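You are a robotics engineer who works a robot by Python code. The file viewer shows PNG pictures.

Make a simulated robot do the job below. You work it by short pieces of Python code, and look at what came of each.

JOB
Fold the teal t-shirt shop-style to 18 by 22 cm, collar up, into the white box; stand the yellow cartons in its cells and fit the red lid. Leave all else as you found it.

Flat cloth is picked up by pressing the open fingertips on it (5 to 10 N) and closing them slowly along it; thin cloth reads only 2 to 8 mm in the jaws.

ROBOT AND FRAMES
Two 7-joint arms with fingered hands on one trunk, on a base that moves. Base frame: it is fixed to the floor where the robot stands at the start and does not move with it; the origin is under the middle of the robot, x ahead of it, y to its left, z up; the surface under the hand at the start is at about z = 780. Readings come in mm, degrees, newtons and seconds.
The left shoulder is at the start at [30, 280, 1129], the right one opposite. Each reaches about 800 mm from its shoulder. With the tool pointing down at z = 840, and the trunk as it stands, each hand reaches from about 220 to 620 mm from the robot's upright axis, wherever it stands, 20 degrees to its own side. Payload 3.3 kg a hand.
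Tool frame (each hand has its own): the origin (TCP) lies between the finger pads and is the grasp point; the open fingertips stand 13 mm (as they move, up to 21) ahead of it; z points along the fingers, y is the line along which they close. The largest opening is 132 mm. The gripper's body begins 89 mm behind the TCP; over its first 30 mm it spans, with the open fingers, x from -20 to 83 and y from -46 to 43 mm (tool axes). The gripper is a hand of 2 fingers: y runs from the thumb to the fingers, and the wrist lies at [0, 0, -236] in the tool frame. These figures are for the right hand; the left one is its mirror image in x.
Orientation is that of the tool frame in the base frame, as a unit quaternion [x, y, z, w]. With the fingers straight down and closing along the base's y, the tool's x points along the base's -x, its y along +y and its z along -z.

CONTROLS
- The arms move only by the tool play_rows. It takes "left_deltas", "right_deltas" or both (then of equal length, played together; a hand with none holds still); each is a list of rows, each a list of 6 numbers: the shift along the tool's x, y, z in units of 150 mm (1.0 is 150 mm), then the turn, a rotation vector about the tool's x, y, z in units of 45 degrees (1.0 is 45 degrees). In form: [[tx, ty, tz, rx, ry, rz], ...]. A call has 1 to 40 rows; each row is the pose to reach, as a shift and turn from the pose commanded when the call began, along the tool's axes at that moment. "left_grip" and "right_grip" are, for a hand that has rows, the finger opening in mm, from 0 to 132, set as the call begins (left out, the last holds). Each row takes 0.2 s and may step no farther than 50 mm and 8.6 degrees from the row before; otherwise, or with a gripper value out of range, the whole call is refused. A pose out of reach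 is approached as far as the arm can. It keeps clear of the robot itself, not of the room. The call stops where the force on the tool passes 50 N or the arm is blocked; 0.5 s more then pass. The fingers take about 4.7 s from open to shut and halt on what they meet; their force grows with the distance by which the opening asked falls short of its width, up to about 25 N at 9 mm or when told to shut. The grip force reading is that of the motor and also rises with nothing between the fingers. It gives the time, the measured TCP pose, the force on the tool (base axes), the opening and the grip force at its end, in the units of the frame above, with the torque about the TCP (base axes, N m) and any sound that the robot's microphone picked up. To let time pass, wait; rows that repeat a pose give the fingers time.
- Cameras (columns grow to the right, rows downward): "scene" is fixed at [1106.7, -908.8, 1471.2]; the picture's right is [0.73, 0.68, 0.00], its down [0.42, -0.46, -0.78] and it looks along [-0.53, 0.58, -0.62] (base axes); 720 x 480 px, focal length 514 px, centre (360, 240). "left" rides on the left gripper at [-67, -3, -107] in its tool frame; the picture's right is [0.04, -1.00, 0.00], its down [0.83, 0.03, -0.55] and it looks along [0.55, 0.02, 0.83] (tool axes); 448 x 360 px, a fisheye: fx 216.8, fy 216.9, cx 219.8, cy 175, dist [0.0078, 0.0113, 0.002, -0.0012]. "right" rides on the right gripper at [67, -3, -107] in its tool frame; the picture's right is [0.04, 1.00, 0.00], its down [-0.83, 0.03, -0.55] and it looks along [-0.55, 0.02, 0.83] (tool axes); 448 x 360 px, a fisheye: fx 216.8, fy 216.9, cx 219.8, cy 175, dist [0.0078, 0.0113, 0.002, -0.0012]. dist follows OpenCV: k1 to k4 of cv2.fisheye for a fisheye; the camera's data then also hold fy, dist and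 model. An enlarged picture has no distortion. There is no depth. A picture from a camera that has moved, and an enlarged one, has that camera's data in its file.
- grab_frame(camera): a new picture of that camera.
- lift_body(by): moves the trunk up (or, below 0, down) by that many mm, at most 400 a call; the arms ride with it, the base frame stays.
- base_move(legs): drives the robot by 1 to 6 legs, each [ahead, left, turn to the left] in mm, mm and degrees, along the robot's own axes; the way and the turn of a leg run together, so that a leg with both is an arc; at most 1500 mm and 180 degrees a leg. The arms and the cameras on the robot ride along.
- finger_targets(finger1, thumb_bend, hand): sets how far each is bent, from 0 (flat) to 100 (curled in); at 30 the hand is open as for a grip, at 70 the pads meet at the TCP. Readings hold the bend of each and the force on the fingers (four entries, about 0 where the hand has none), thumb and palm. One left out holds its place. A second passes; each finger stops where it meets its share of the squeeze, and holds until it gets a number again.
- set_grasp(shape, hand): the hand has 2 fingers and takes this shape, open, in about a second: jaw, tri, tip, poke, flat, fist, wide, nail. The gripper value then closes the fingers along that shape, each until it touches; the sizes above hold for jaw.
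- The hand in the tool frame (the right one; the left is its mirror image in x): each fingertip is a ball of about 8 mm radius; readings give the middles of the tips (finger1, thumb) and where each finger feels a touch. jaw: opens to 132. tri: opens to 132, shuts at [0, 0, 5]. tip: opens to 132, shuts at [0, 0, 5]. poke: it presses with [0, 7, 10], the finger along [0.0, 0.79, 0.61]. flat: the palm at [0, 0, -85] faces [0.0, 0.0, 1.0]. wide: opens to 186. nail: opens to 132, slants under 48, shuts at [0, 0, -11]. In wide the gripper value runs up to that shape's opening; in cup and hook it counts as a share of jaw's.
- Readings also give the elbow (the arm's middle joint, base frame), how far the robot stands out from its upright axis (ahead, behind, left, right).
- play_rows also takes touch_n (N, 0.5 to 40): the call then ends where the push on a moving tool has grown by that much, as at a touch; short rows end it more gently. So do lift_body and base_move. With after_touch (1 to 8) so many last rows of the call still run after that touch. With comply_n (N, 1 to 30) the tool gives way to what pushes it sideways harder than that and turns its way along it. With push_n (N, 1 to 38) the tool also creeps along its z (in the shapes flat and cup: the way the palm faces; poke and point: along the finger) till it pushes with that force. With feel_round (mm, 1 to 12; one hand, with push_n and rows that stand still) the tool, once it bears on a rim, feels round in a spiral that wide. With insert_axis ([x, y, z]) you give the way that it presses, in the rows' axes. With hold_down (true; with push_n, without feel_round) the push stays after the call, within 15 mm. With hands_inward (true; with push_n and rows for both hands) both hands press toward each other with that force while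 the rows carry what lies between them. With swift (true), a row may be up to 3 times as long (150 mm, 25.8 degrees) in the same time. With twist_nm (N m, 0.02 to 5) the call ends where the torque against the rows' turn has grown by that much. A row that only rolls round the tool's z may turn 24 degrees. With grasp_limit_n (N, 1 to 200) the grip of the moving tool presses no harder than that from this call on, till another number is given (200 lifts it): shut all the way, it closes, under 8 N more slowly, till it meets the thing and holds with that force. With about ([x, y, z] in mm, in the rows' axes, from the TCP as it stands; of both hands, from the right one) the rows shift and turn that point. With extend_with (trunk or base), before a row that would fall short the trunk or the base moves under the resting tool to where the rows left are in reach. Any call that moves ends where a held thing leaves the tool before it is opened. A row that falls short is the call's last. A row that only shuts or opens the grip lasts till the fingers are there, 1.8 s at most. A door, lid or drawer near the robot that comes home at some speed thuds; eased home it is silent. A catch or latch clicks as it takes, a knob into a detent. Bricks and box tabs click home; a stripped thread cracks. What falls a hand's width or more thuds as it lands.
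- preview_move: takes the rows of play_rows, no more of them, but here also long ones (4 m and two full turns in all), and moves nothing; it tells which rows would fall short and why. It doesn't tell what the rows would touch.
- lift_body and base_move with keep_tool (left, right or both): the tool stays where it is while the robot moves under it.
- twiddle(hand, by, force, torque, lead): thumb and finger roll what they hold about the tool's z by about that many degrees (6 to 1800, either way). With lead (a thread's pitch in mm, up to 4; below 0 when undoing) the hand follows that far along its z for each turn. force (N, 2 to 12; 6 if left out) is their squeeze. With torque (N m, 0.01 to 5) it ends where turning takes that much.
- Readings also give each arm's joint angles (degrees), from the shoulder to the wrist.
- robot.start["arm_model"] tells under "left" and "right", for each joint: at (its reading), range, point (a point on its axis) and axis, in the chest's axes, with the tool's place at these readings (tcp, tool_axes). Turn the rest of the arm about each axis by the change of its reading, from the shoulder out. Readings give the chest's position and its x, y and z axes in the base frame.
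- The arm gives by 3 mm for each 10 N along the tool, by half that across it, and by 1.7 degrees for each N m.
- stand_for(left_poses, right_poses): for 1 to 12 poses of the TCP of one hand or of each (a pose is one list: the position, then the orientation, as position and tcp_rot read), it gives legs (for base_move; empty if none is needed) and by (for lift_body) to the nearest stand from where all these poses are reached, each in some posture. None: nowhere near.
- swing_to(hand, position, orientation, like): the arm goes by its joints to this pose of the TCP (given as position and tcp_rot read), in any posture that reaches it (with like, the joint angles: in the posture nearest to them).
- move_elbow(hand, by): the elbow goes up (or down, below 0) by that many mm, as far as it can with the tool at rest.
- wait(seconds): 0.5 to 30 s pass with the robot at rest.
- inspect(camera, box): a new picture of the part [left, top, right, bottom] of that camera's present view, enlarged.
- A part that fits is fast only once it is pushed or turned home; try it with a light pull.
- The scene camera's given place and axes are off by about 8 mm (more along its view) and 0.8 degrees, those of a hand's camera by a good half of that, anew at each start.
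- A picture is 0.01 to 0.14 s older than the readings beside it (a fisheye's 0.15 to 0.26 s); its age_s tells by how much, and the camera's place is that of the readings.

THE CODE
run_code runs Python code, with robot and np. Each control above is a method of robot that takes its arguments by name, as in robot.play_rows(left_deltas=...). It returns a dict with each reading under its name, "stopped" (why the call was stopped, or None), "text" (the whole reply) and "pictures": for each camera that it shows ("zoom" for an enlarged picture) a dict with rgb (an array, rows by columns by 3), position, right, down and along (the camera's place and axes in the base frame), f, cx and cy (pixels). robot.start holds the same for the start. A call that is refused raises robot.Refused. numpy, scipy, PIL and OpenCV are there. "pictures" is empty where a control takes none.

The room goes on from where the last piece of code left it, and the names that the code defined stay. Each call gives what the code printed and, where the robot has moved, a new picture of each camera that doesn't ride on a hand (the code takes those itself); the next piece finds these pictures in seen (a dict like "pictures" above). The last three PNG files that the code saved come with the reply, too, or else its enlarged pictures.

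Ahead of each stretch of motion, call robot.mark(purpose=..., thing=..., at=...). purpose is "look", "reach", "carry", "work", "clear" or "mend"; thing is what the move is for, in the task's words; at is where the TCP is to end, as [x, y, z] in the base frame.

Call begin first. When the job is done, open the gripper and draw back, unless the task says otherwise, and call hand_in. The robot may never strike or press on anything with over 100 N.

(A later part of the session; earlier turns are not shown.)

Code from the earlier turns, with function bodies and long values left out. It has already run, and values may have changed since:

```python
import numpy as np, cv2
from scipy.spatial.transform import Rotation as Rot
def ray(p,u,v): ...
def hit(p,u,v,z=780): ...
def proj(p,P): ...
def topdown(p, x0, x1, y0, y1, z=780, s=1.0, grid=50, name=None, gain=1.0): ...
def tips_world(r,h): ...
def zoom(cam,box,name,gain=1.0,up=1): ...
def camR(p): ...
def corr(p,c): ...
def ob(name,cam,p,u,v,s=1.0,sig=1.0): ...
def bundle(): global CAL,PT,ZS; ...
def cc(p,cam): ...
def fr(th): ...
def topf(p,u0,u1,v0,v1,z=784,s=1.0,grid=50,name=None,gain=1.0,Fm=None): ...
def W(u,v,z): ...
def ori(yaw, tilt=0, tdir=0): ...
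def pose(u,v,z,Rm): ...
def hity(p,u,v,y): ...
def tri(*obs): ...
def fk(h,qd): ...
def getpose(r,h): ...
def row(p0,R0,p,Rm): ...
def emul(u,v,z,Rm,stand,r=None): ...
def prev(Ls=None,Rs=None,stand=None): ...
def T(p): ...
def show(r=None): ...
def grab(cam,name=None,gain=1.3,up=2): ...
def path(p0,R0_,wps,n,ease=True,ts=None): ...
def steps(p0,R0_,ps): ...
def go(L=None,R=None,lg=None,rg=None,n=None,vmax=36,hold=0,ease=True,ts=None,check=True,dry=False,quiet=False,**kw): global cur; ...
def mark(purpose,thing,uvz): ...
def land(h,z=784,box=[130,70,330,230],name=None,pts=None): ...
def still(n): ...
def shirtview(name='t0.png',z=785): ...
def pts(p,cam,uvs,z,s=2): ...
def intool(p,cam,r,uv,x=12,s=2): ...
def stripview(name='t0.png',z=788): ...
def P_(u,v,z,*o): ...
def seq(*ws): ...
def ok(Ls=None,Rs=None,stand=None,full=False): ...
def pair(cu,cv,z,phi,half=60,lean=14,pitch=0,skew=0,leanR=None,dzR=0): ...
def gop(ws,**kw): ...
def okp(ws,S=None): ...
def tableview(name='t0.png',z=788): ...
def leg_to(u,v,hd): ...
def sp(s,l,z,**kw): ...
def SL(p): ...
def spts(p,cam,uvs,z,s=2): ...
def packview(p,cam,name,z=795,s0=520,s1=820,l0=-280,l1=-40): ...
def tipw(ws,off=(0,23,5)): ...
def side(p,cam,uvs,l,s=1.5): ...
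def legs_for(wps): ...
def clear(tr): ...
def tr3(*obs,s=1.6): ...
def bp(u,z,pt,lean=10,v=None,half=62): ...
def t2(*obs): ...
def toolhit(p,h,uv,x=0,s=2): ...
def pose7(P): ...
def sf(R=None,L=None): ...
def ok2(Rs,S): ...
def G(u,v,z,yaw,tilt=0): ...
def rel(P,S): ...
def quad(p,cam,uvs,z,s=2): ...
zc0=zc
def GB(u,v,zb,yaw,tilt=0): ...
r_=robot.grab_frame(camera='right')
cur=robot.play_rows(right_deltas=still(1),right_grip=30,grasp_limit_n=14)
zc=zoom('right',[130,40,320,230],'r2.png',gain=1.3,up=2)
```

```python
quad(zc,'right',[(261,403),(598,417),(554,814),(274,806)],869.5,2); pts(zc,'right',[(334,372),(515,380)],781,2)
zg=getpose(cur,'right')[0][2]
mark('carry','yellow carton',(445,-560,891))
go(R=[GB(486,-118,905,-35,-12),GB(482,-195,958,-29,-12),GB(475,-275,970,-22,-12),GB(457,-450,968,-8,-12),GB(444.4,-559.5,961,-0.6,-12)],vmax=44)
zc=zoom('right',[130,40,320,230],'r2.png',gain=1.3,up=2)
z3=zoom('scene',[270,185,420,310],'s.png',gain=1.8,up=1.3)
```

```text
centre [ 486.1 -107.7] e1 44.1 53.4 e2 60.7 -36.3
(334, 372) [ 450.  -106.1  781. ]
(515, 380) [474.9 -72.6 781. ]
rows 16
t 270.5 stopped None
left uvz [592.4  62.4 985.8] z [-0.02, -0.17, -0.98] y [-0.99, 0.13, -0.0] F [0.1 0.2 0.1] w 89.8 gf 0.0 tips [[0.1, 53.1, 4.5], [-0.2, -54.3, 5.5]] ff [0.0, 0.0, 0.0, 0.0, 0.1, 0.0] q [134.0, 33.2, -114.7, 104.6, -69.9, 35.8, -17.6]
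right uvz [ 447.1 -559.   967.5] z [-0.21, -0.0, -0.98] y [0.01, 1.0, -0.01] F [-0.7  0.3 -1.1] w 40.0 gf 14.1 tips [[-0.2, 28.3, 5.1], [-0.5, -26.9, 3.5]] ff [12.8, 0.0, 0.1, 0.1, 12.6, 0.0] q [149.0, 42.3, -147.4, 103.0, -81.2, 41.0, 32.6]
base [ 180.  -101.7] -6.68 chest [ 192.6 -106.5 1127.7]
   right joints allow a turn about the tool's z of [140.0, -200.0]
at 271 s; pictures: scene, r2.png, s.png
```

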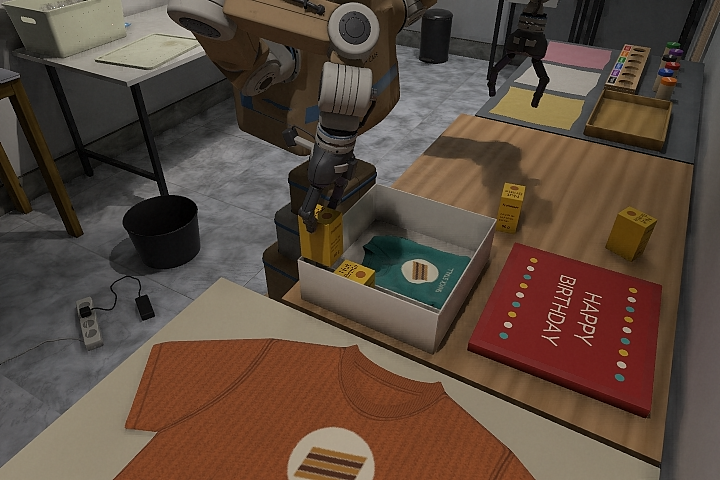

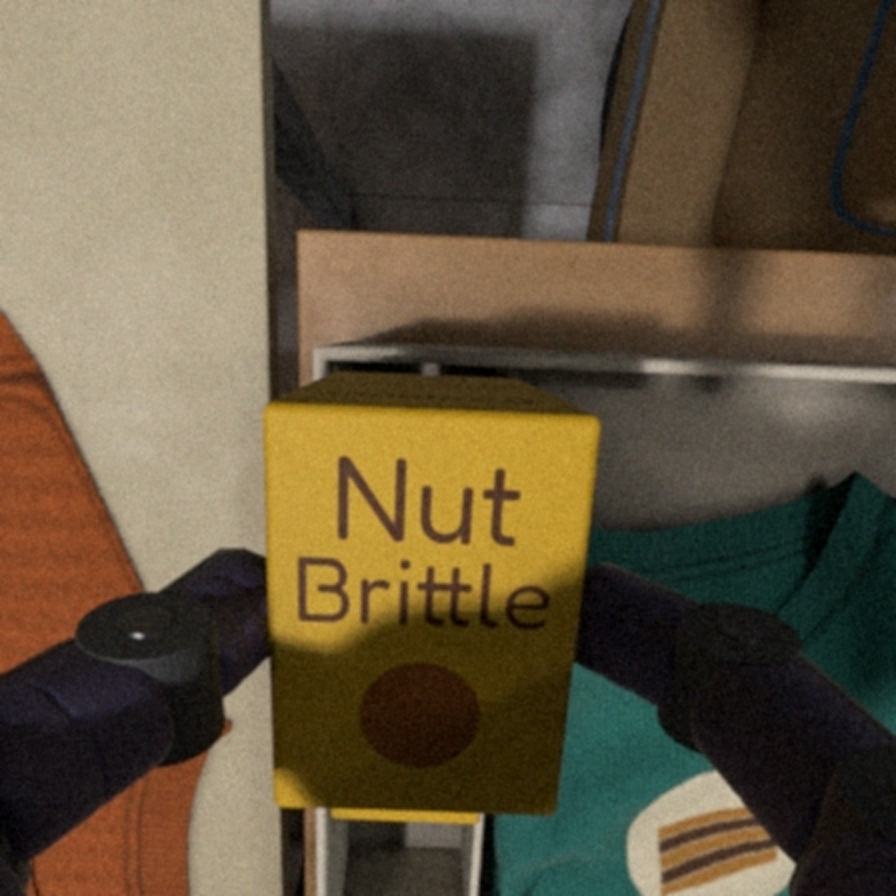

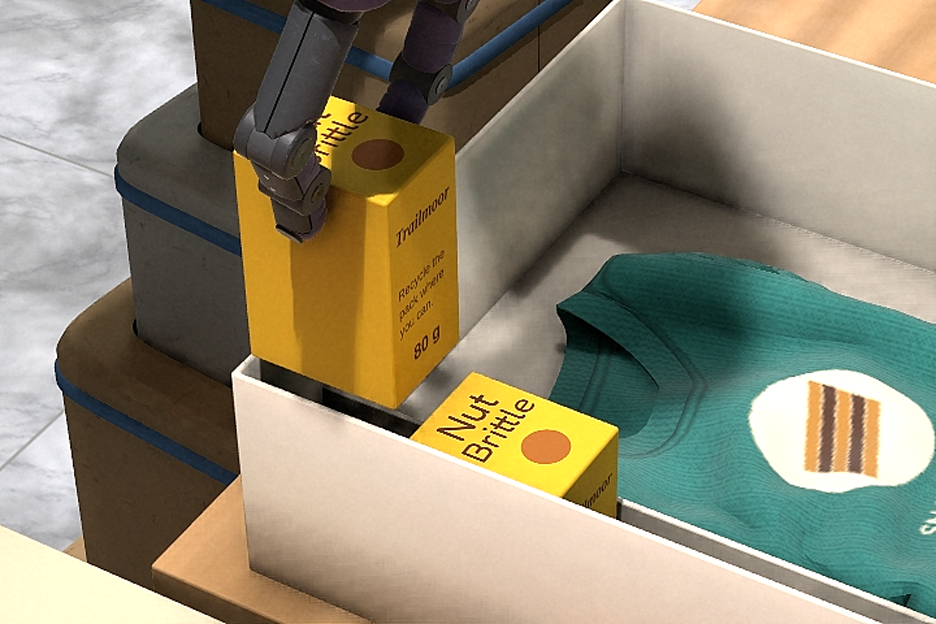

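```python
dz=getpose(cur,'right')[0][2]-zg
print('carton bottom'); pts(zc,'right',[(333,373),(515,380)],781+dz,2)
quad(zc,'right',[(264,403),(601,418),(556,815),(276,806)],869.5+dz,2)
print('rim corner out/in'); pts(zc,'right',[(313,345),(327,359),(600,356),(600,369),(890,368),(890,381)],877,2)
print('side rim'); pts(zc,'right',[(315,880),(326,880)],877,2)
print('divider'); pts(zc,'right',[(423,368),(438,368),(466,885),(477,885)],834,2)
print('B far edge'); pts(zc,'right',[(333,819),(478,823)],874,2)
print(T(getpose(cur,'right')[1][:,2]).round(3))
```

```text
carton bottom
(333, 373) [ 415.5 -579.5  885. ]
(515, 380) [ 415.6 -537.6  885. ]
centre [ 445.6 -558. ] e1 44.0 89.6 e2 60.6 -0.2
rim corner out/in
(313, 345) [ 409.8 -585.   877. ]
(327, 359) [ 412.8 -581.7  877. ]
(600, 356) [ 409.9 -516.9  877. ]
(600, 369) [ 412.8 -516.6  877. ]
(890, 368) [ 410.2 -447.4  877. ]
(890, 381) [ 413.1 -446.7  877. ]
side rim
(315, 880) [ 561.9 -586.3  877. ]
(326, 880) [ 561.8 -583.   877. ]
divider
(423, 368) [ 415.8 -558.5  834. ]
(438, 368) [ 415.6 -554.2  834. ]
(466, 885) [ 594.5 -536.4  834. ]
(477, 885) [ 594.4 -532.3  834. ]
B far edge
(333, 819) [ 542.1 -581.1  874. ]
(478, 823) [ 542.1 -537.8  874. ]
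[-0.2 -0.  -1. ]
at 271 s; pictures: none, as the robot has not moved
```

```python
def settled(h='right'):
    p=robot.grab_frame(camera=h)['pictures'][h]
    C=np.array([p['right'],p['down'],p['along']]).T
    sg=1 if h=='right' else -1
    Ct=np.array([[0.04,sg*1.0,0],[-sg*0.83,0.03,-0.55],[-sg*0.55,0.02,0.83]]).T
    return p,C
p,C=settled(); P,Rm=getpose(cur,'right')
print(Rm.T@(np.array(p['position'])-P)); print((Rm.T@C).round(4))
print(np.array(zc0['position']),p['position'])
P0=robot.start['pictures']['right']; 
Ps,Rs=np.array(robot.start['right_position']),Rot.from_quat(robot.start['right_tcp_rot']).as_matrix()
print(Rs.T@(np.array(P0['position'])-Ps)); print((Rs.T@np.array([P0['right'],P0['down'],P0['along']]).T).round(4))
```

```text
[  66.3   -2.8 -106.8]
[[ 0.  -0.8 -0.6]
 [ 1.   0.   0. ]
 [ 0.  -0.6  0.8]]
[ 544.1 -114.6  970. ] [ 527.5 -447.5 1085.9]
[  66.6   -2.9 -106.9]
[[ 0.  -0.8 -0.6]
 [ 1.   0.   0. ]
 [-0.  -0.6  0.8]]
at 271 s; pictures: none, as the robot has not moved
```

```python
def nudge(du,dv,dz_,h='right',Rm=None):
    P,R0_=getpose(cur,h); p=T(P); return (p[0]+du,p[1]+dv,p[2]+dz_,R0_ if Rm is None else Rm)
go(R=[nudge(-0.6,-0.4,-6),nudge(-0.6,-0.6,-42)],n=6,touch_n=4)
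zc=zoom('right',[130,40,320,230],'r2.png',gain=1.5,up=2)
z3=zoom('scene',[270,200,400,305],'s.png',gain=1.8,up=1.3)
```

```text
rows 6
t 272.6 stopped None
left uvz [592.3  62.2 985.8] z [-0.02, -0.17, -0.98] y [-0.99, 0.13, -0.0] F [0.  0.2 0.1] w 89.8 gf 0.0 tips [[0.1, 53.1, 4.5], [-0.2, -54.3, 5.5]] ff [0.0, 0.0, 0.0, 0.1, 0.0, 0.0] q [134.0, 33.3, -114.7, 104.6, -69.9, 35.8, -17.6]
right uvz [ 446.4 -559.5  925.5] z [-0.21, -0.0, -0.98] y [0.0, 1.0, -0.0] F [-0.4 -0.3 -0.9] w 40.0 gf 13.7 tips [[-0.2, 28.3, 5.1], [-0.5, -26.9, 3.5]] ff [12.6, 0.0, 0.0, 0.1, 12.7, 0.0] q [143.5, 45.5, -146.6, 105.8, -76.9, 35.0, 36.7]
base [ 180.  -101.7] -6.68 chest [ 192.7 -106.6 1127.7]
   right joints allow a turn about the tool's z of [130.0, -200.0]
at 273 s; pictures: scene, r2.png, s.png
```

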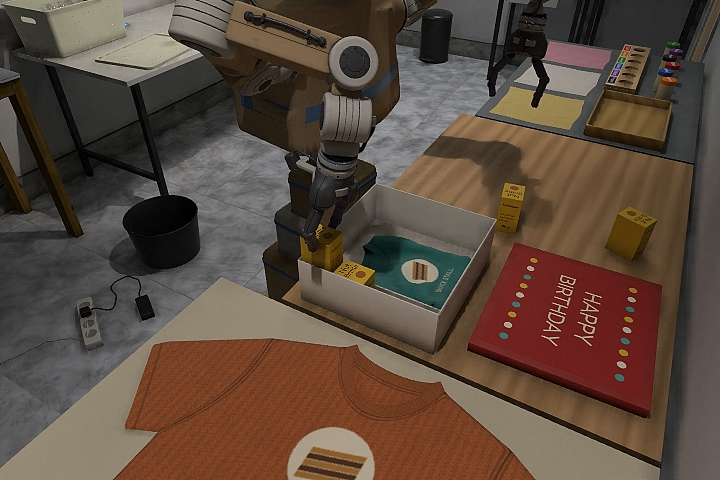

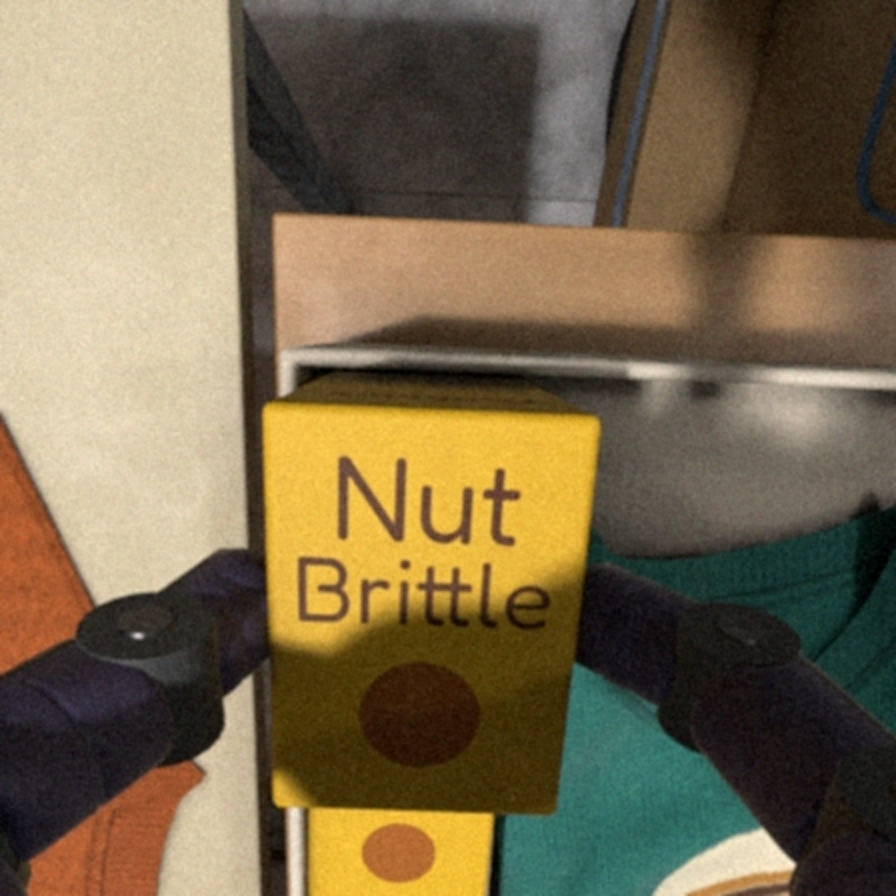

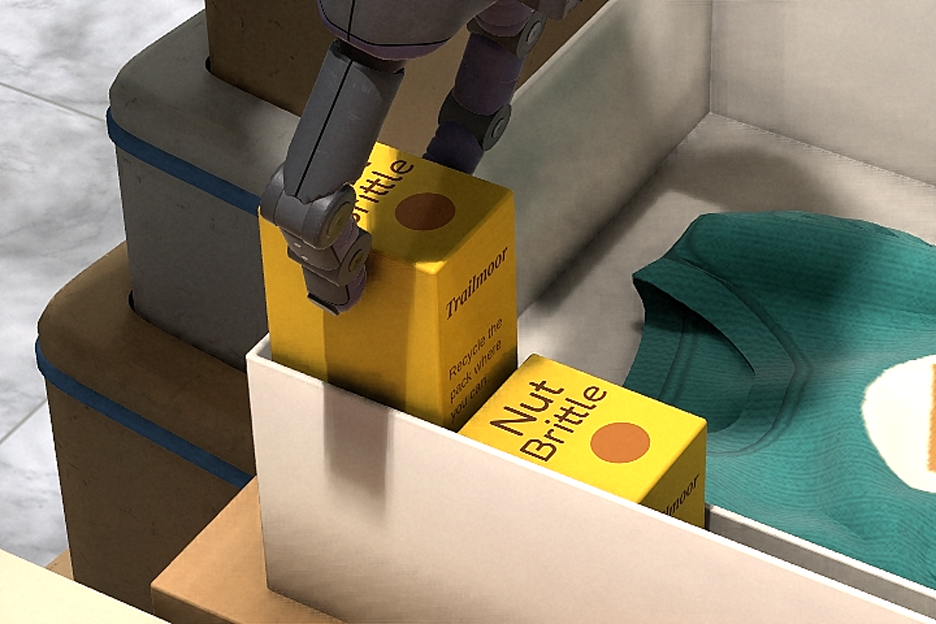

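```python
dz=getpose(cur,'right')[0][2]-zg
print('carton bottom'); pts(zc,'right',[(333,373),(515,380)],781+dz,2)
quad(zc,'right',[(264,403),(601,418),(556,815),(276,806)],869.5+dz,2)
print('rim corner out/in'); pts(zc,'right',[(280,346),(297,364),(600,373)],877,2)
print('side rim'); pts(zc,'right',[(286,880),(302,880)],877,2)
print('B'); pts(zc,'right',[(309,880),(490,880)],874,2)
```

```text
carton bottom
(333, 373) [ 414.7 -579.7  843. ]
(515, 380) [ 414.8 -537.8  843. ]
centre [ 444.9 -558.3] e1 44.0 89.7 e2 60.6 -0.1
rim corner out/in
(280, 346) [ 408.6 -586.5  877. ]
(297, 364) [ 411.7 -583.3  877. ]
(600, 373) [ 411.3 -525.5  877. ]
side rim
(286, 880) [ 529.9 -588.2  877. ]
(302, 880) [ 529.8 -584.3  877. ]
B
(309, 880) [ 531.9 -583.   874. ]
(490, 880) [ 530.5 -538.4  874. ]
at 273 s; pictures: none, as the robot has not moved
```

```python
go(R=[nudge(-1.6,-1.3,-4),nudge(-1.6,-1.3,-35)],n=7,ts=[0,0.3,1],touch_n=4)
zc=zoom('right',[130,40,320,230],'r2.png',gain=1.5,up=2)
z3=zoom('scene',[270,200,400,305],'s.png',gain=1.8,up=1.3)
```

```text
rows 7
t 274.8 stopped None
left uvz [592.3  62.2 985.8] z [-0.02, -0.17, -0.98] y [-0.99, 0.13, -0.0] F [0.  0.1 0.2] w 89.8 gf 0.1 tips [[0.1, 53.1, 4.5], [-0.2, -54.3, 5.5]] ff [0.1, 0.0, 0.0, 0.0, 0.0, 0.0] q [134.0, 33.3, -114.7, 104.6, -69.9, 35.8, -17.6]
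right uvz [ 445.4 -561.2  890.1] z [-0.21, -0.0, -0.98] y [0.0, 1.0, -0.0] F [-0.5  0.1 -1. ] w 39.6 gf 13.6 tips [[-0.2, 28.3, 5.1], [-0.5, -26.9, 3.5]] ff [12.2, 0.1, 0.0, 0.1, 12.2, 0.0] q [138.4, 47.4, -146.4, 106.7, -73.5, 30.0, 38.7]
base [ 180.  -101.7] -6.68 chest [ 192.7 -106.6 1127.7]
   right joints allow a turn about the tool's z of [130.0, -210.0]
at 275 s; pictures: scene, r2.png, s.png
```

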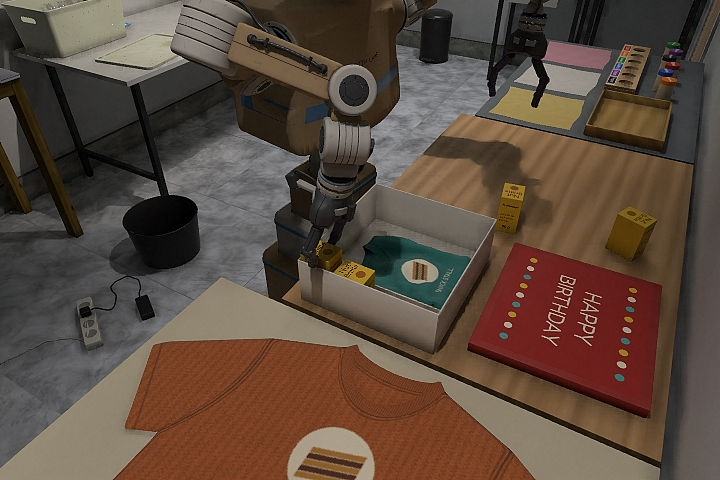

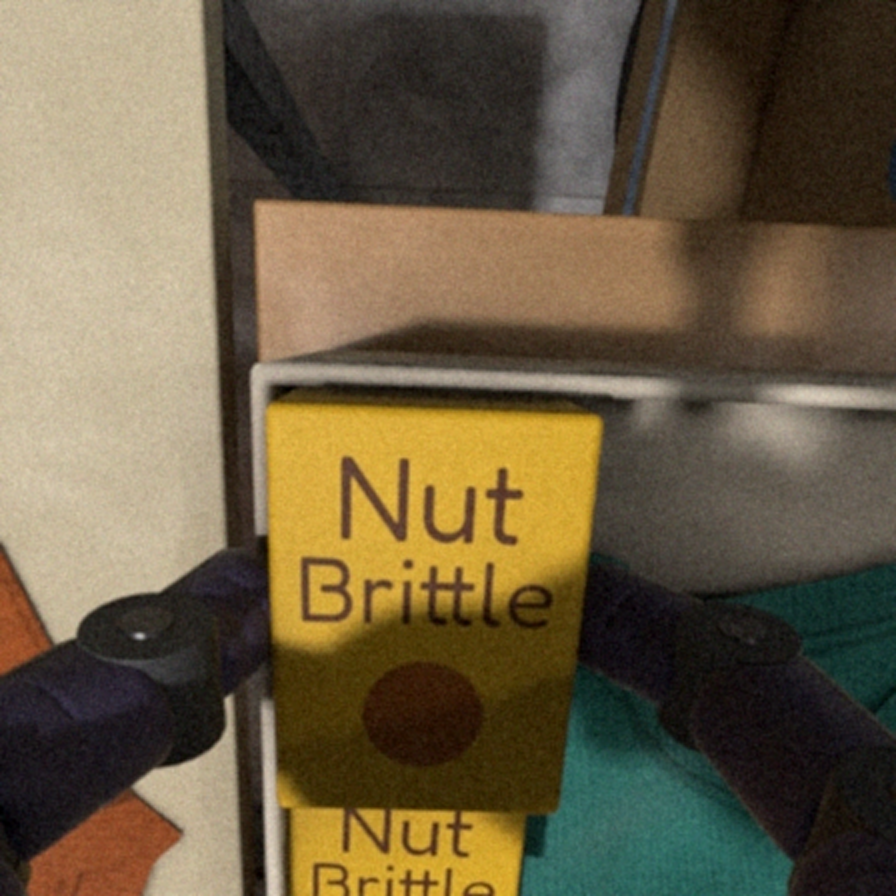

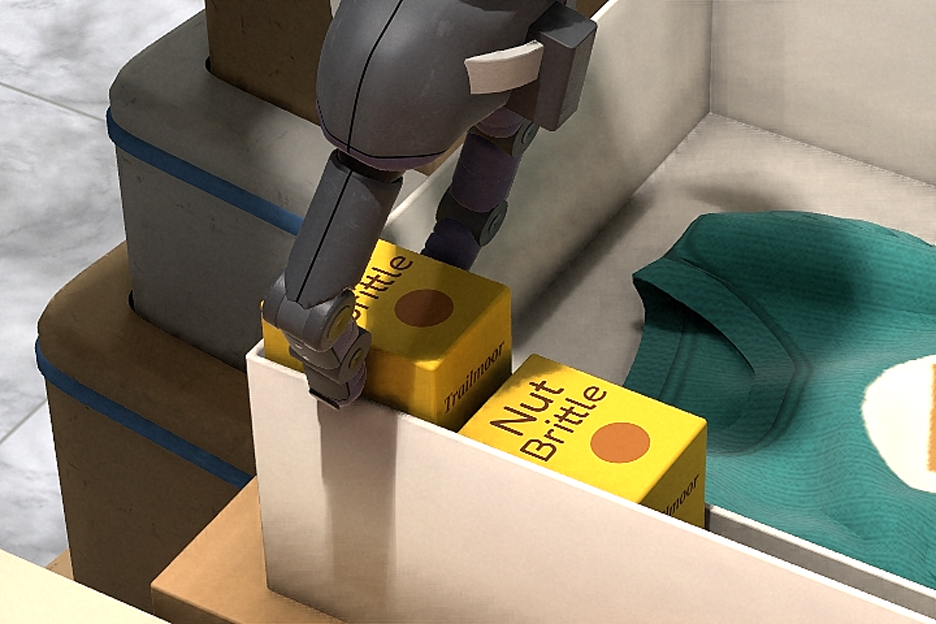

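```python
mark('clear','yellow carton',(450,-545,920))
cur=robot.play_rows(right_deltas=still(1),right_grip=58); print([l for l in cur['text'].split('\n') if 'sound' in l])
zc=zoom('right',[130,40,320,230],'r.png',gain=1.3,up=2)
uC,vC,yC=678.9,-161.8,100.6
print(ok(Rs=[GB(uC,vC-15,900,yC,24),GB(uC,vC,859.5,yC,24),GB(670,-200,950,92,24),GB(650,-280,970,70,24),GB(600,-450,950,25,24),GB(578,-558,925,0,24),GB(578,-560,886,0,24)]))
mark('reach','yellow carton',(uC,vC,864))
go(R=[GB(455,-540,915,2,-10),GB(560,-380,922,50,8),GB(660,-215,918,92,22),GB(uC+2.5,vC-14,895,yC,24)],rg=64,vmax=46)
zc=zoom('right',[130,40,320,230],'r2.png',gain=1.3,up=2)
```

```text
[]
ok
rows 24
t 281.8 stopped None
left uvz [592.5  63.8 985.5] z [-0.02, -0.18, -0.98] y [-0.99, 0.13, -0.0] F [-0.2  0.1  0.1] w 89.8 gf 0.0 tips [[0.1, 53.1, 4.5], [-0.2, -54.3, 5.5]] ff [0.1, 0.1, 0.1, 0.0, 0.0, 0.0] q [134.0, 33.4, -114.6, 104.9, -69.8, 35.7, -17.4]
right uvz [ 682.7 -178.8  900.7] z [-0.07, 0.4, -0.91] y [-0.98, -0.18, -0.0] F [-0.3  0.5 -0.1] w 62.8 gf 0.1 tips [[-0.2, 39.2, 5.8], [0.1, -40.3, 4.7]] ff [0.1, 0.0, 0.1, 0.0, 0.0, 0.1] q [109.9, -8.6, -134.8, 42.7, -36.0, 61.7, -27.6]
base [ 180.  -101.7] -6.68 chest [ 193.7 -104.9 1128.2]
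   right joints allow a turn about the tool's z of [70.0, -160.0]
at 282 s; pictures: scene, r.png, r2.png
```

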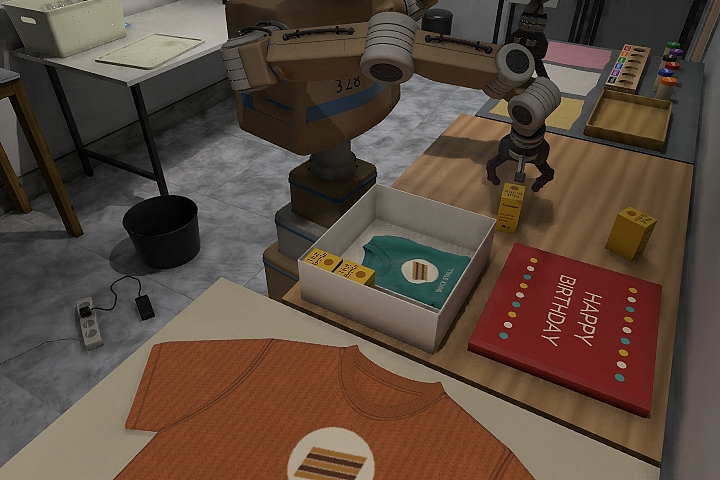

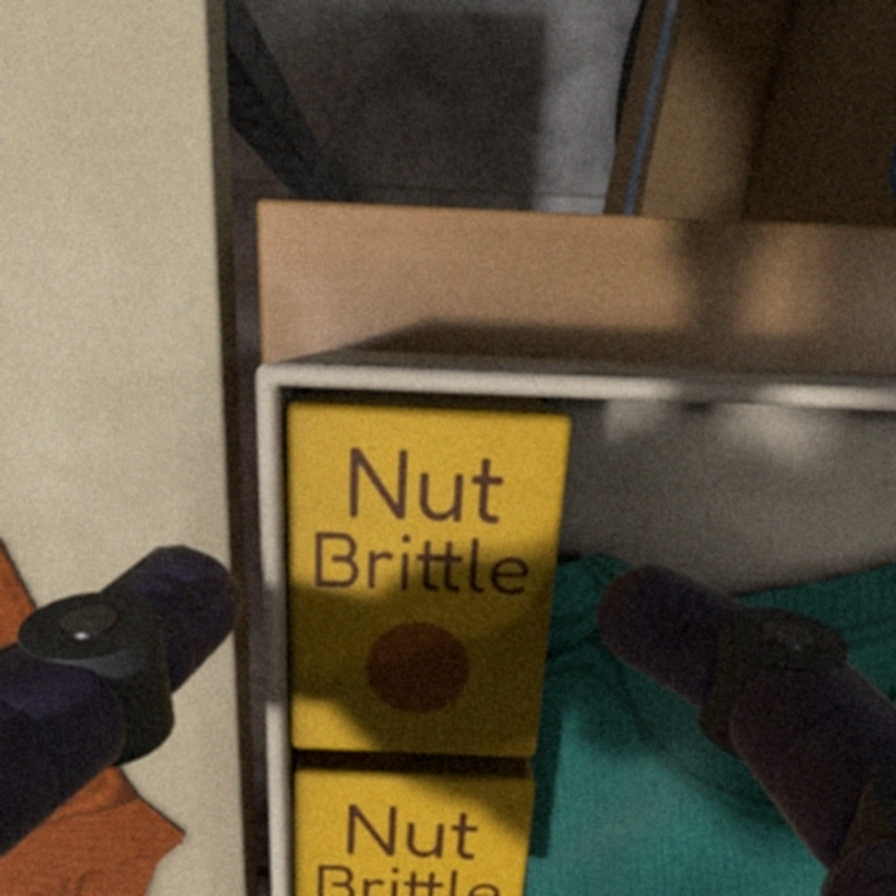

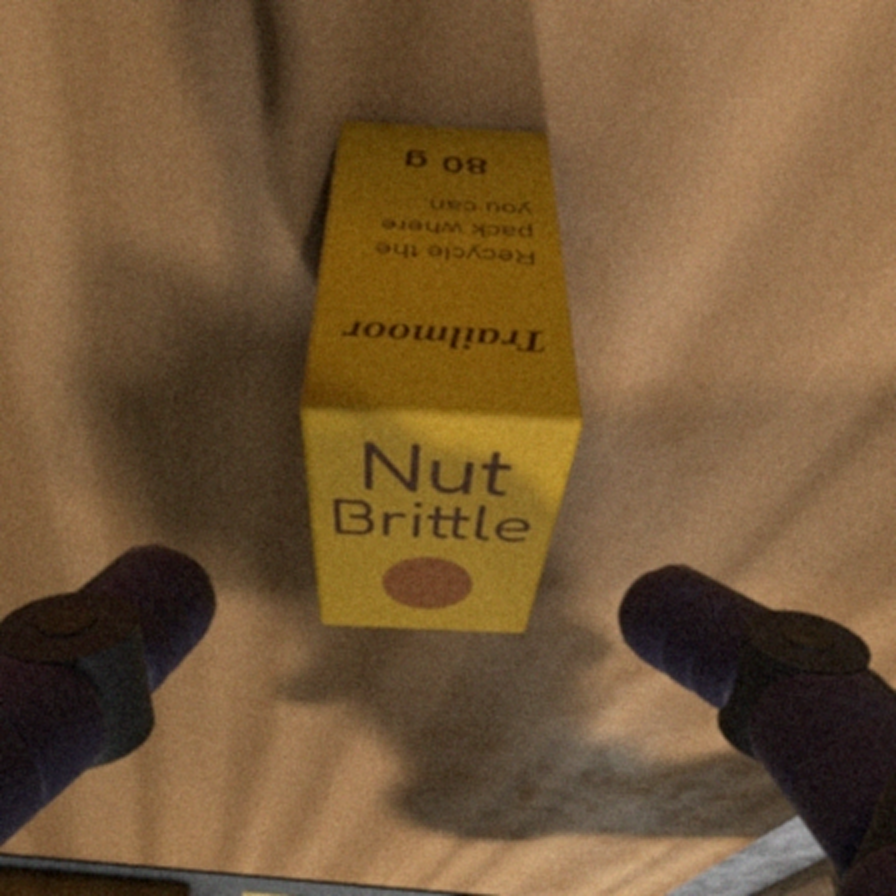

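```python
Q=quad(zc,'right',[(302,407),(582,419),(524,633),(322,624)],869.5,2); pts(zc,'right',[(342,122),(547,133)],781,2)
c=Q.mean(0); e2=(Q[3]-Q[0]+Q[2]-Q[1])/2; e1=(Q[1]-Q[0]+Q[2]-Q[3])/2
yC=(np.degrees(np.arctan2(e2[1],e2[0]))+ (np.degrees(np.arctan2(e1[1],e1[0]))-90)%360)/2; print(c,yC)
assert np.linalg.norm(c-[uC,vC])<5 and abs(yC-100.6)<3
go(R=[GB(c[0],c[1],859.5,yC,24)],rg=56,n=4,quiet=True)
cur=robot.play_rows(right_deltas=still(1),right_grip=30,grasp_limit_n=14); show()
zc=zoom('right',[130,40,320,230],'r2.png',gain=1.3,up=2)
print([T(t).round(1) for t in tips_world(cur,'right')])
```

```text
centre [ 677.3 -163.2] e1 44.2 -170.1 e2 60.9 99.8
(342, 122) [ 704.  -189.1  781. ]
(547, 133) [ 660.7 -196.8  781. ]
[ 677.3 -163.2] 99.88190534701599
t 283.9 stopped None
left uvz [592.6  63.9 985.4] z [-0.02, -0.18, -0.98] y [-0.99, 0.13, -0.0] F [-0.1  0.1  0.1] w 89.8 gf 0.1 tips [[0.1, 53.1, 4.5], [-0.2, -54.3, 5.5]] ff [0.1, 0.1, 0.0, 0.0, 0.1, 0.0] q [134.0, 33.3, -114.6, 104.9, -69.8, 35.7, -17.4]
right uvz [ 677.7 -164.9  863.5] z [-0.07, 0.4, -0.92] y [-0.98, -0.17, 0.0] F [-0.3  0.6 -0.1] w 41.5 gf 13.6 tips [[0.6, 27.3, 5.0], [0.2, -27.9, 4.1]] ff [11.5, 0.1, 0.1, 0.0, 11.5, 0.0] q [105.8, -10.1, -134.2, 43.0, -35.5, 56.8, -26.7]
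base [ 180.  -101.7] -6.68 chest [ 193.8 -104.6 1128.2]
   right joints allow a turn about the tool's z of [60.0, -160.0]
[array([ 650.6, -168.2,  858.7]), array([ 705. , -158.6,  859.7])]
at 284 s; pictures: scene, r2.png
```

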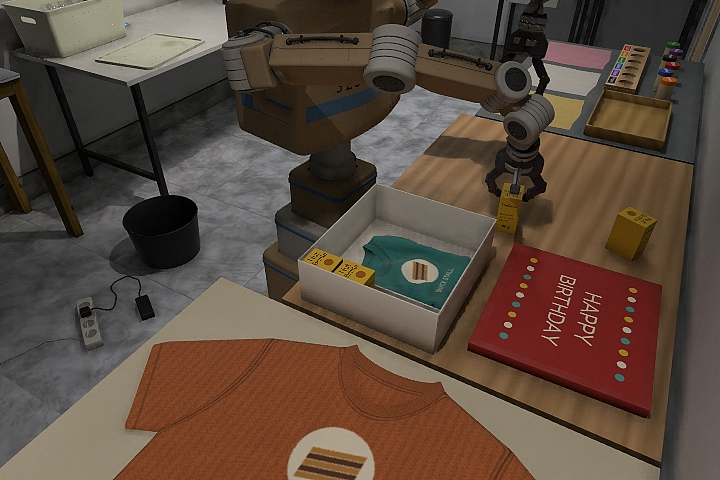

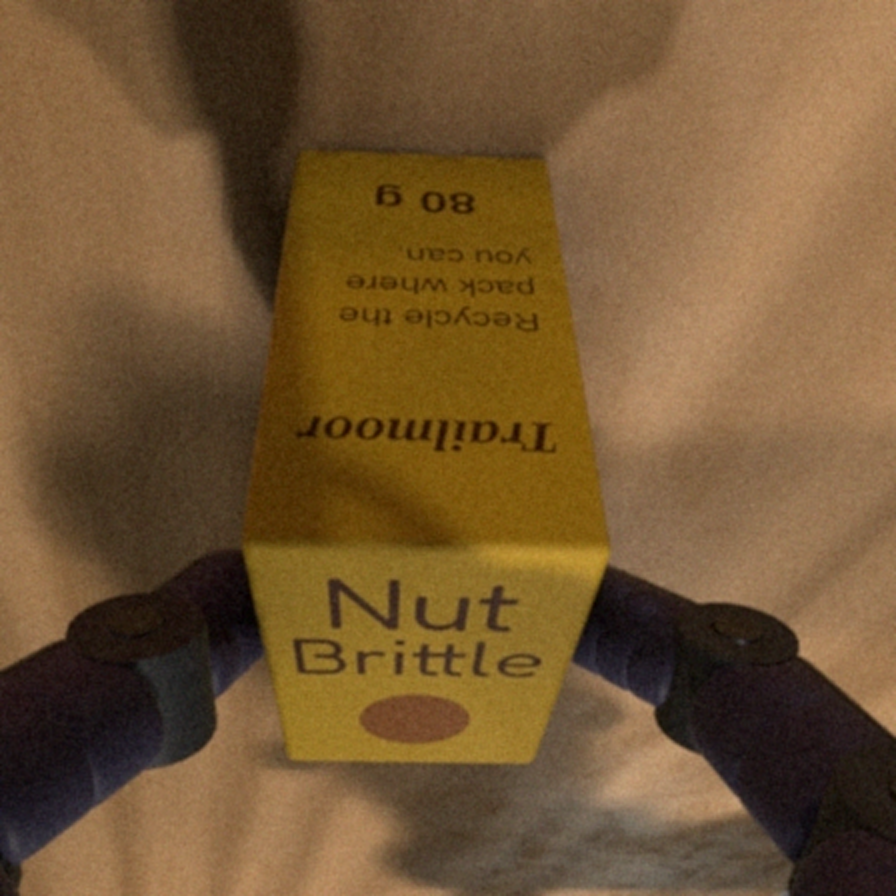

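```python
quad(zc,'right',[(243,541),(609,548),(534,763),(288,758)],869.5,2); pts(zc,'right',[(299,151),(546,158)],781,2)
zg=getpose(cur,'right')[0][2]
mark('carry','yellow carton',(577,-560,891))
go(R=[GB(676,-170,905,98,24),GB(664,-215,958,88,24),GB(645,-295,970,68,24),GB(600,-460,967,22,24),GB(577.6,-560.5,960,-0.8,24)],vmax=44)
zc=zoom('right',[130,40,320,230],'r2.png',gain=1.5,up=2)
z3=zoom('scene',[300,200,450,330],'s.png',gain=1.8,up=1.3)
```

```text
centre [ 676.8 -160.9] e1 44.6 -168.7 e2 60.7 99.8
(299, 151) [ 705.4 -187.7  781. ]
(546, 158) [ 662.4 -195.9  781. ]
rows 22
t 289.4 stopped None
left uvz [592.4  62.1 985.8] z [-0.02, -0.17, -0.98] y [-0.99, 0.13, -0.0] F [-0.1  0.2  0.1] w 89.8 gf 0.1 tips [[0.1, 53.1, 4.5], [-0.2, -54.3, 5.5]] ff [0.1, 0.0, 0.1, 0.0, 0.1, 0.1] q [134.0, 33.2, -114.7, 104.5, -69.9, 35.9, -17.7]
right uvz [ 574.9 -560.7  963.6] z [0.41, -0.01, -0.91] y [0.02, 1.0, 0.0] F [-0.7  0.8 -1.3] w 40.4 gf 13.6 tips [[0.6, 27.3, 5.0], [0.2, -27.9, 4.1]] ff [12.6, 0.0, 0.1, 0.1, 12.6, 0.0] q [136.2, 62.9, -119.7, 110.2, -73.7, 5.7, 40.3]
base [ 180.  -101.7] -6.68 chest [ 192.6 -106.7 1127.5]
   right joints allow a turn about the tool's z of [130.0, -210.0]
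at 289 s; pictures: scene, r2.png, s.png
```

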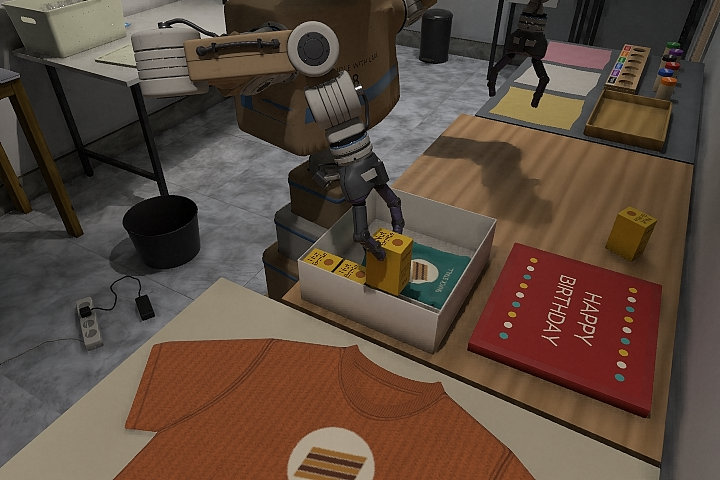

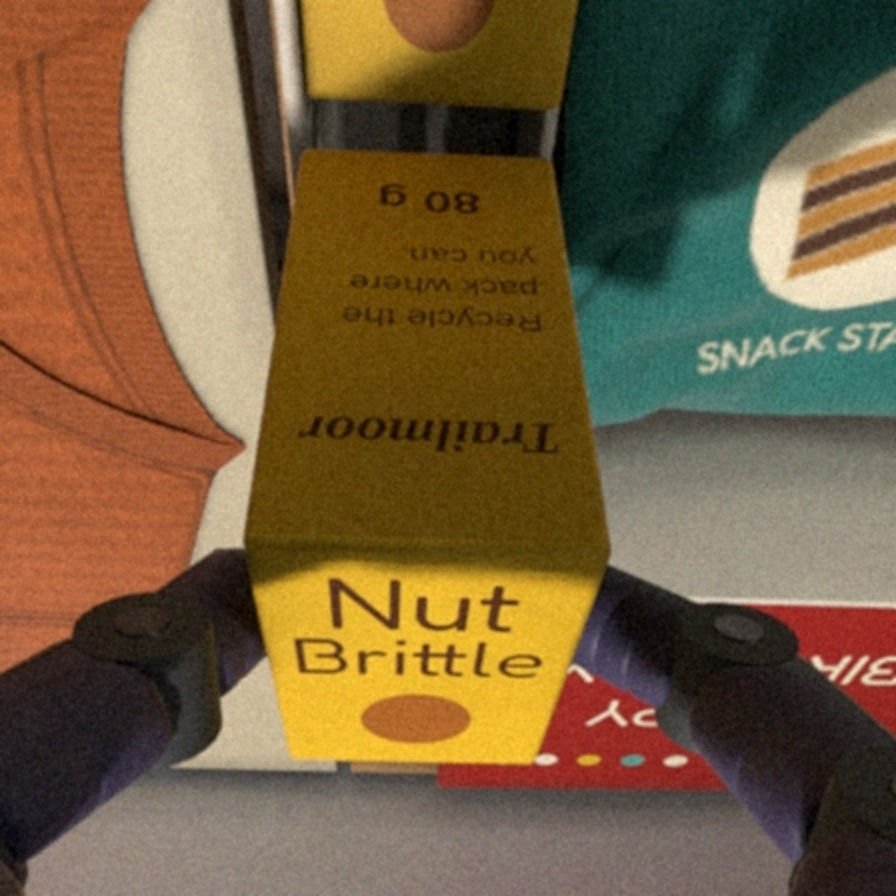

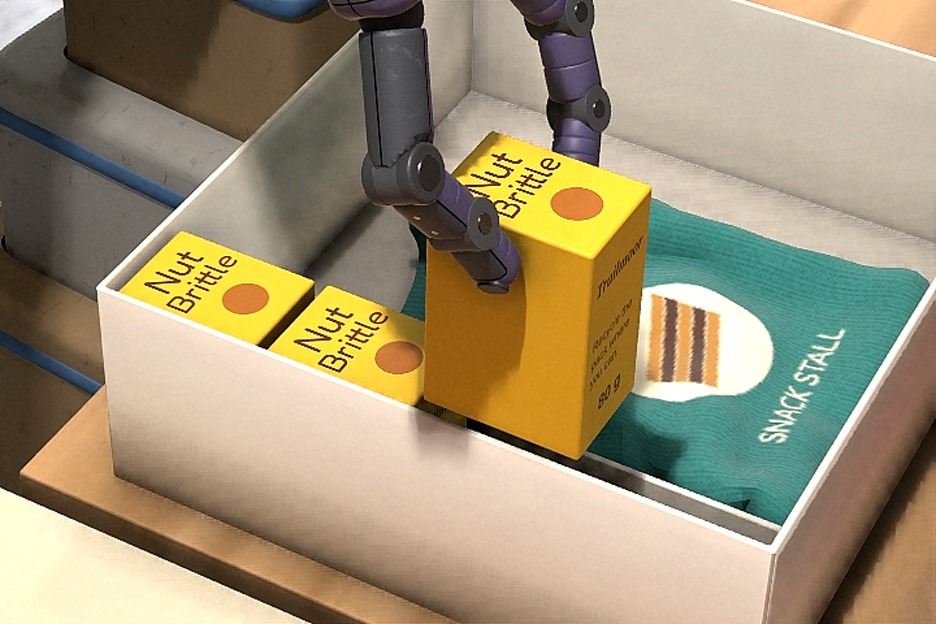

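```python
dz=getpose(cur,'right')[0][2]-zg
print('carton bottom'); pts(zc,'right',[(303,150),(550,159)],781+dz,2)
quad(zc,'right',[(246,539),(610,549),(535,764),(293,758)],869.5+dz,2)
print('B far edge'); pts(zc,'right',[(311,98),(560,108)],874,2)
print('side rim'); pts(zc,'right',[(272,5),(293,5),(287,110),(305,110)],877,2)
print('divider'); pts(zc,'right',[(543,130),(556,130)],834,2)
print('far rim'); pts(zc,'right',[(720,598),(720,602)],877,2)
```

```text
carton bottom
(303, 150) [ 547.4 -582.5  881.1]
(550, 159) [ 547.7 -538.8  881.1]
centre [ 578.9 -559.9] e1 44.0 89.8 e2 61.2 -0.8
B far edge
(311, 98) [ 542.2 -581.2  874. ]
(560, 108) [ 542.6 -537.3  874. ]
side rim
(272, 5) [ 527.6 -585.8  877. ]
(293, 5) [ 527.5 -582.5  877. ]
(287, 110) [ 542.9 -585.2  877. ]
(305, 110) [ 542.8 -582.   877. ]
divider
(543, 130) [ 565.  -534.4  834. ]
(556, 130) [ 564.9 -531.5  834. ]
far rim
(720, 598) [ 681.5 -463.9  877. ]
(720, 602) [ 683.6 -463.2  877. ]
at 289 s; pictures: none, as the robot has not moved
```

```python
go(R=[nudge(0.7,2.1,-0.5),nudge(0.7,2.0,-12),nudge(0.7,1.7,-40),nudge(0.7,1.6,-73)],n=12,ts=[0,0.12,0.3,0.62,1],touch_n=4)
zc=zoom('right',[130,20,320,210],'r2.png',gain=1.5,up=2)
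z3=zoom('scene',[300,200,450,330],'s.png',gain=1.8,up=1.3)
```

```text
rows 12
t 293.2 stopped None
left uvz [592.3  61.9 985.9] z [-0.02, -0.17, -0.98] y [-0.99, 0.13, -0.0] F [-0.1 -0.1  0.2] w 89.8 gf 0.1 tips [[0.1, 53.1, 4.5], [-0.2, -54.3, 5.5]] ff [0.0, 0.1, 0.0, 0.1, 0.0, 0.1] q [133.8, 33.3, -114.7, 104.7, -69.7, 35.6, -17.6]
right uvz [ 575.  -558.7  890.7] z [0.41, -0.01, -0.91] y [0.01, 1.0, 0.0] F [-0.4  0.8 -1. ] w 40.4 gf 13.7 tips [[0.6, 27.3, 5.0], [0.2, -27.9, 4.1]] ff [12.6, 0.1, 0.0, 0.0, 12.7, 0.0] q [124.1, 65.4, -120.7, 112.6, -64.8, -4.4, 39.4]
base [ 180.  -101.7] -6.68 chest [ 192.5 -107.  1129. ]
   right joints allow a turn about the tool's z of [130.0, -210.0]
at 293 s; pictures: scene, r2.png, s.png
```

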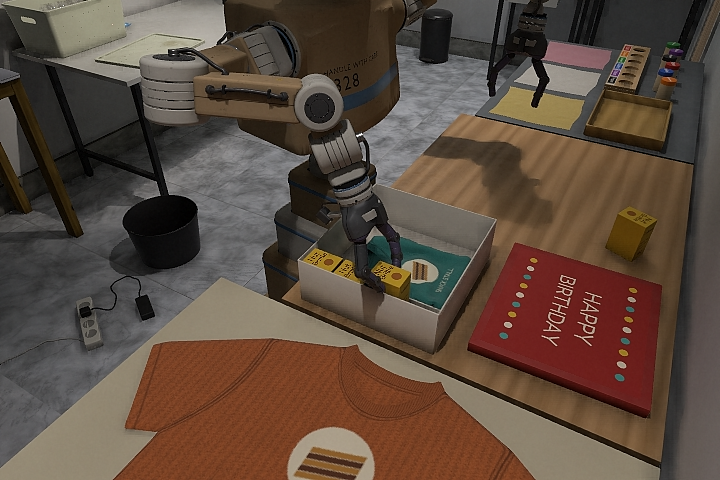

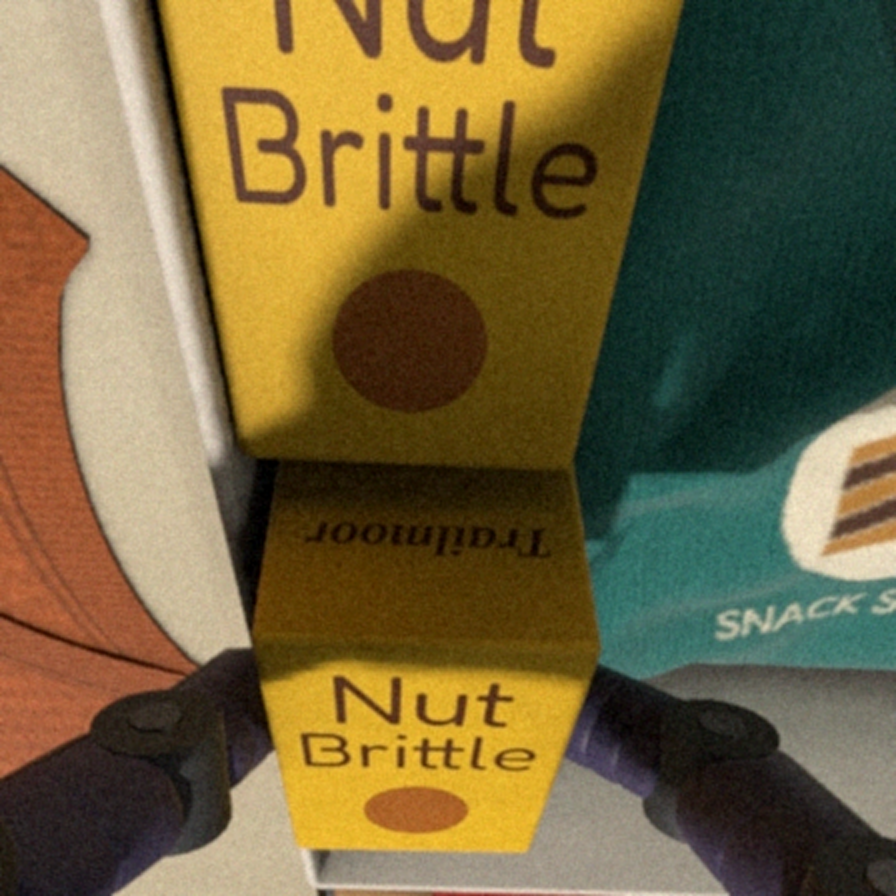

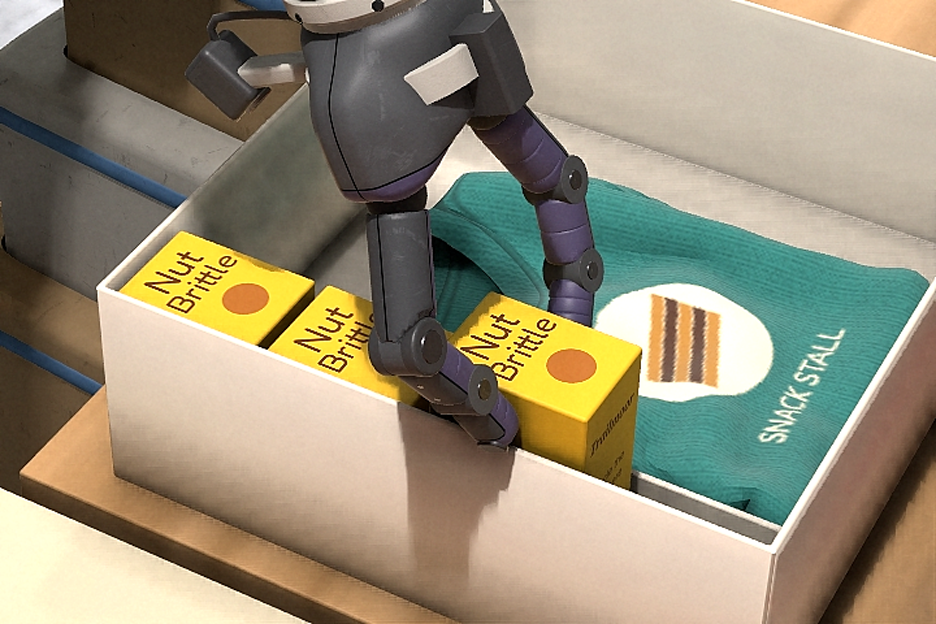

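```python
mark('clear','yellow carton',(580,-540,930))
cur=robot.play_rows(right_deltas=still(1),right_grip=58); print([l for l in cur['text'].split('\n') if 'sound' in l])
z3=zoom('scene',[300,200,450,330],'s.png',gain=1.8,up=1.3)
uD,vD,yD=925,-128.3,-23.7
def ok3(Rs,S):
    t=robot.preview_move(right_deltas=[row(*getpose(cur,'right'),*emul(*P,S)) for P in Rs])['text']
    if 'every row is in reach' in t: return 'ok'
    return ' | '.join(l.split('degrees')[0].replace('hand would fall short','').replace(' (1 is at the shoulder)','') for l in t.split('\n') if 'fall short' in l)
for S in ((255,-90,8),(250,-70,12),(245,-100,16),(250,-40,8),(260,-20,0),(240,-80,20)):
    for ti in (30,38):
        print(S,ti,'pick',ok3([GB(760,-250,950,yD,ti),GB(uD-20,vD+9,895,yD,ti),GB(uD,vD,859.5,yD,ti),GB(uD-20,vD,910,yD,ti)],S),'; place',ok3([GB(700,-400,968,-10,ti),GB(644,-560,960,0,ti),GB(644,-560,886,0,ti)],S))
```

```text
[]
(255, -90, 8) 30 pick right : row 2, 3, 4 (row 2: the arm would meet the robot's body; short by 53.0 mm and 0.0  ; place right : row 2, 3 (row 2: joint 1, 5 at its end; short by 76.0 mm and 4.0 
(255, -90, 8) 38 pick right : row 2, 3, 4 (row 2: the arm would meet the robot's body; short by 51.0 mm and 0.0  ; place right : row 2, 3 (row 2: joint 3, 4 at its end; short by 160.0 mm and 10.0 
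(250, -70, 12) 30 pick right : row 2, 3, 4 (row 2: the arm would meet the robot's body; short by 13.0 mm and 0.0  ; place right : row 2, 3 (row 2: joint 1, 5 at its end; short by 126.0 mm and 7.0 
(250, -70, 12) 38 pick right : row 2 (row 2: the arm would meet the robot's body; short by 4.0 mm and 0.0  ; place right : row 1, 2, 3 (row 1: joint 3, 4 at its end; short by 11.0 mm and 3.0 
(245, -100, 16) 30 pick right : row 2, 3, 4 (row 2: the arm would meet the robot's body; short by 13.0 mm and 0.0  ; place right : row 2, 3 (row 2: joint 4, 5 at its end; short by 149.0 mm and 9.0 
(245, -100, 16) 38 pick right : row 2, 3, 4 (row 2: the arm would meet the robot's body; short by 6.0 mm and 0.0  ; place right : row 1, 2, 3 (row 1: joint 3, 4 at its end; short by 26.0 mm and 7.0 
(250, -40, 8) 30 pick right : row 2, 3, 4 (row 2: the arm would meet the robot's body; short by 16.0 mm and 0.0  ; place right : row 2, 3 (row 2: joint 1, 3, 5 at its end; short by 108.0 mm and 6.0 
(250, -40, 8) 38 pick right : row 2 (row 2: the arm would meet the robot's body; short by 5.0 mm and 0.0  ; place right : row 2, 3 (row 2: joint 1, 5 at its end; short by 119.0 mm and 7.0 
(260, -20, 0) 30 pick right : row 2, 3, 4 (row 2: the arm would meet the robot's body; short by 48.0 mm and 0.0  ; place right : row 2 (row 2: joint 1, 5 at its end; short by 19.0 mm and 1.0 
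(260, -20, 0) 38 pick right : row 2 (row 2: the arm would meet the robot's body; short by 37.0 mm and 0.0  ; place ok
(240, -80, 20) 30 pick ok ; place right : row 1, 2, 3 (row 1: joint 1, 3, 4, 5 at its end; short by 11.0 mm and 2.0 
(240, -80, 20) 38 pick ok ; place right : row 1, 2, 3 (row 1: joint 4, 5 at its end; short by 45.0 mm and 11.0
at 294 s; pictures: scene, s.png
```

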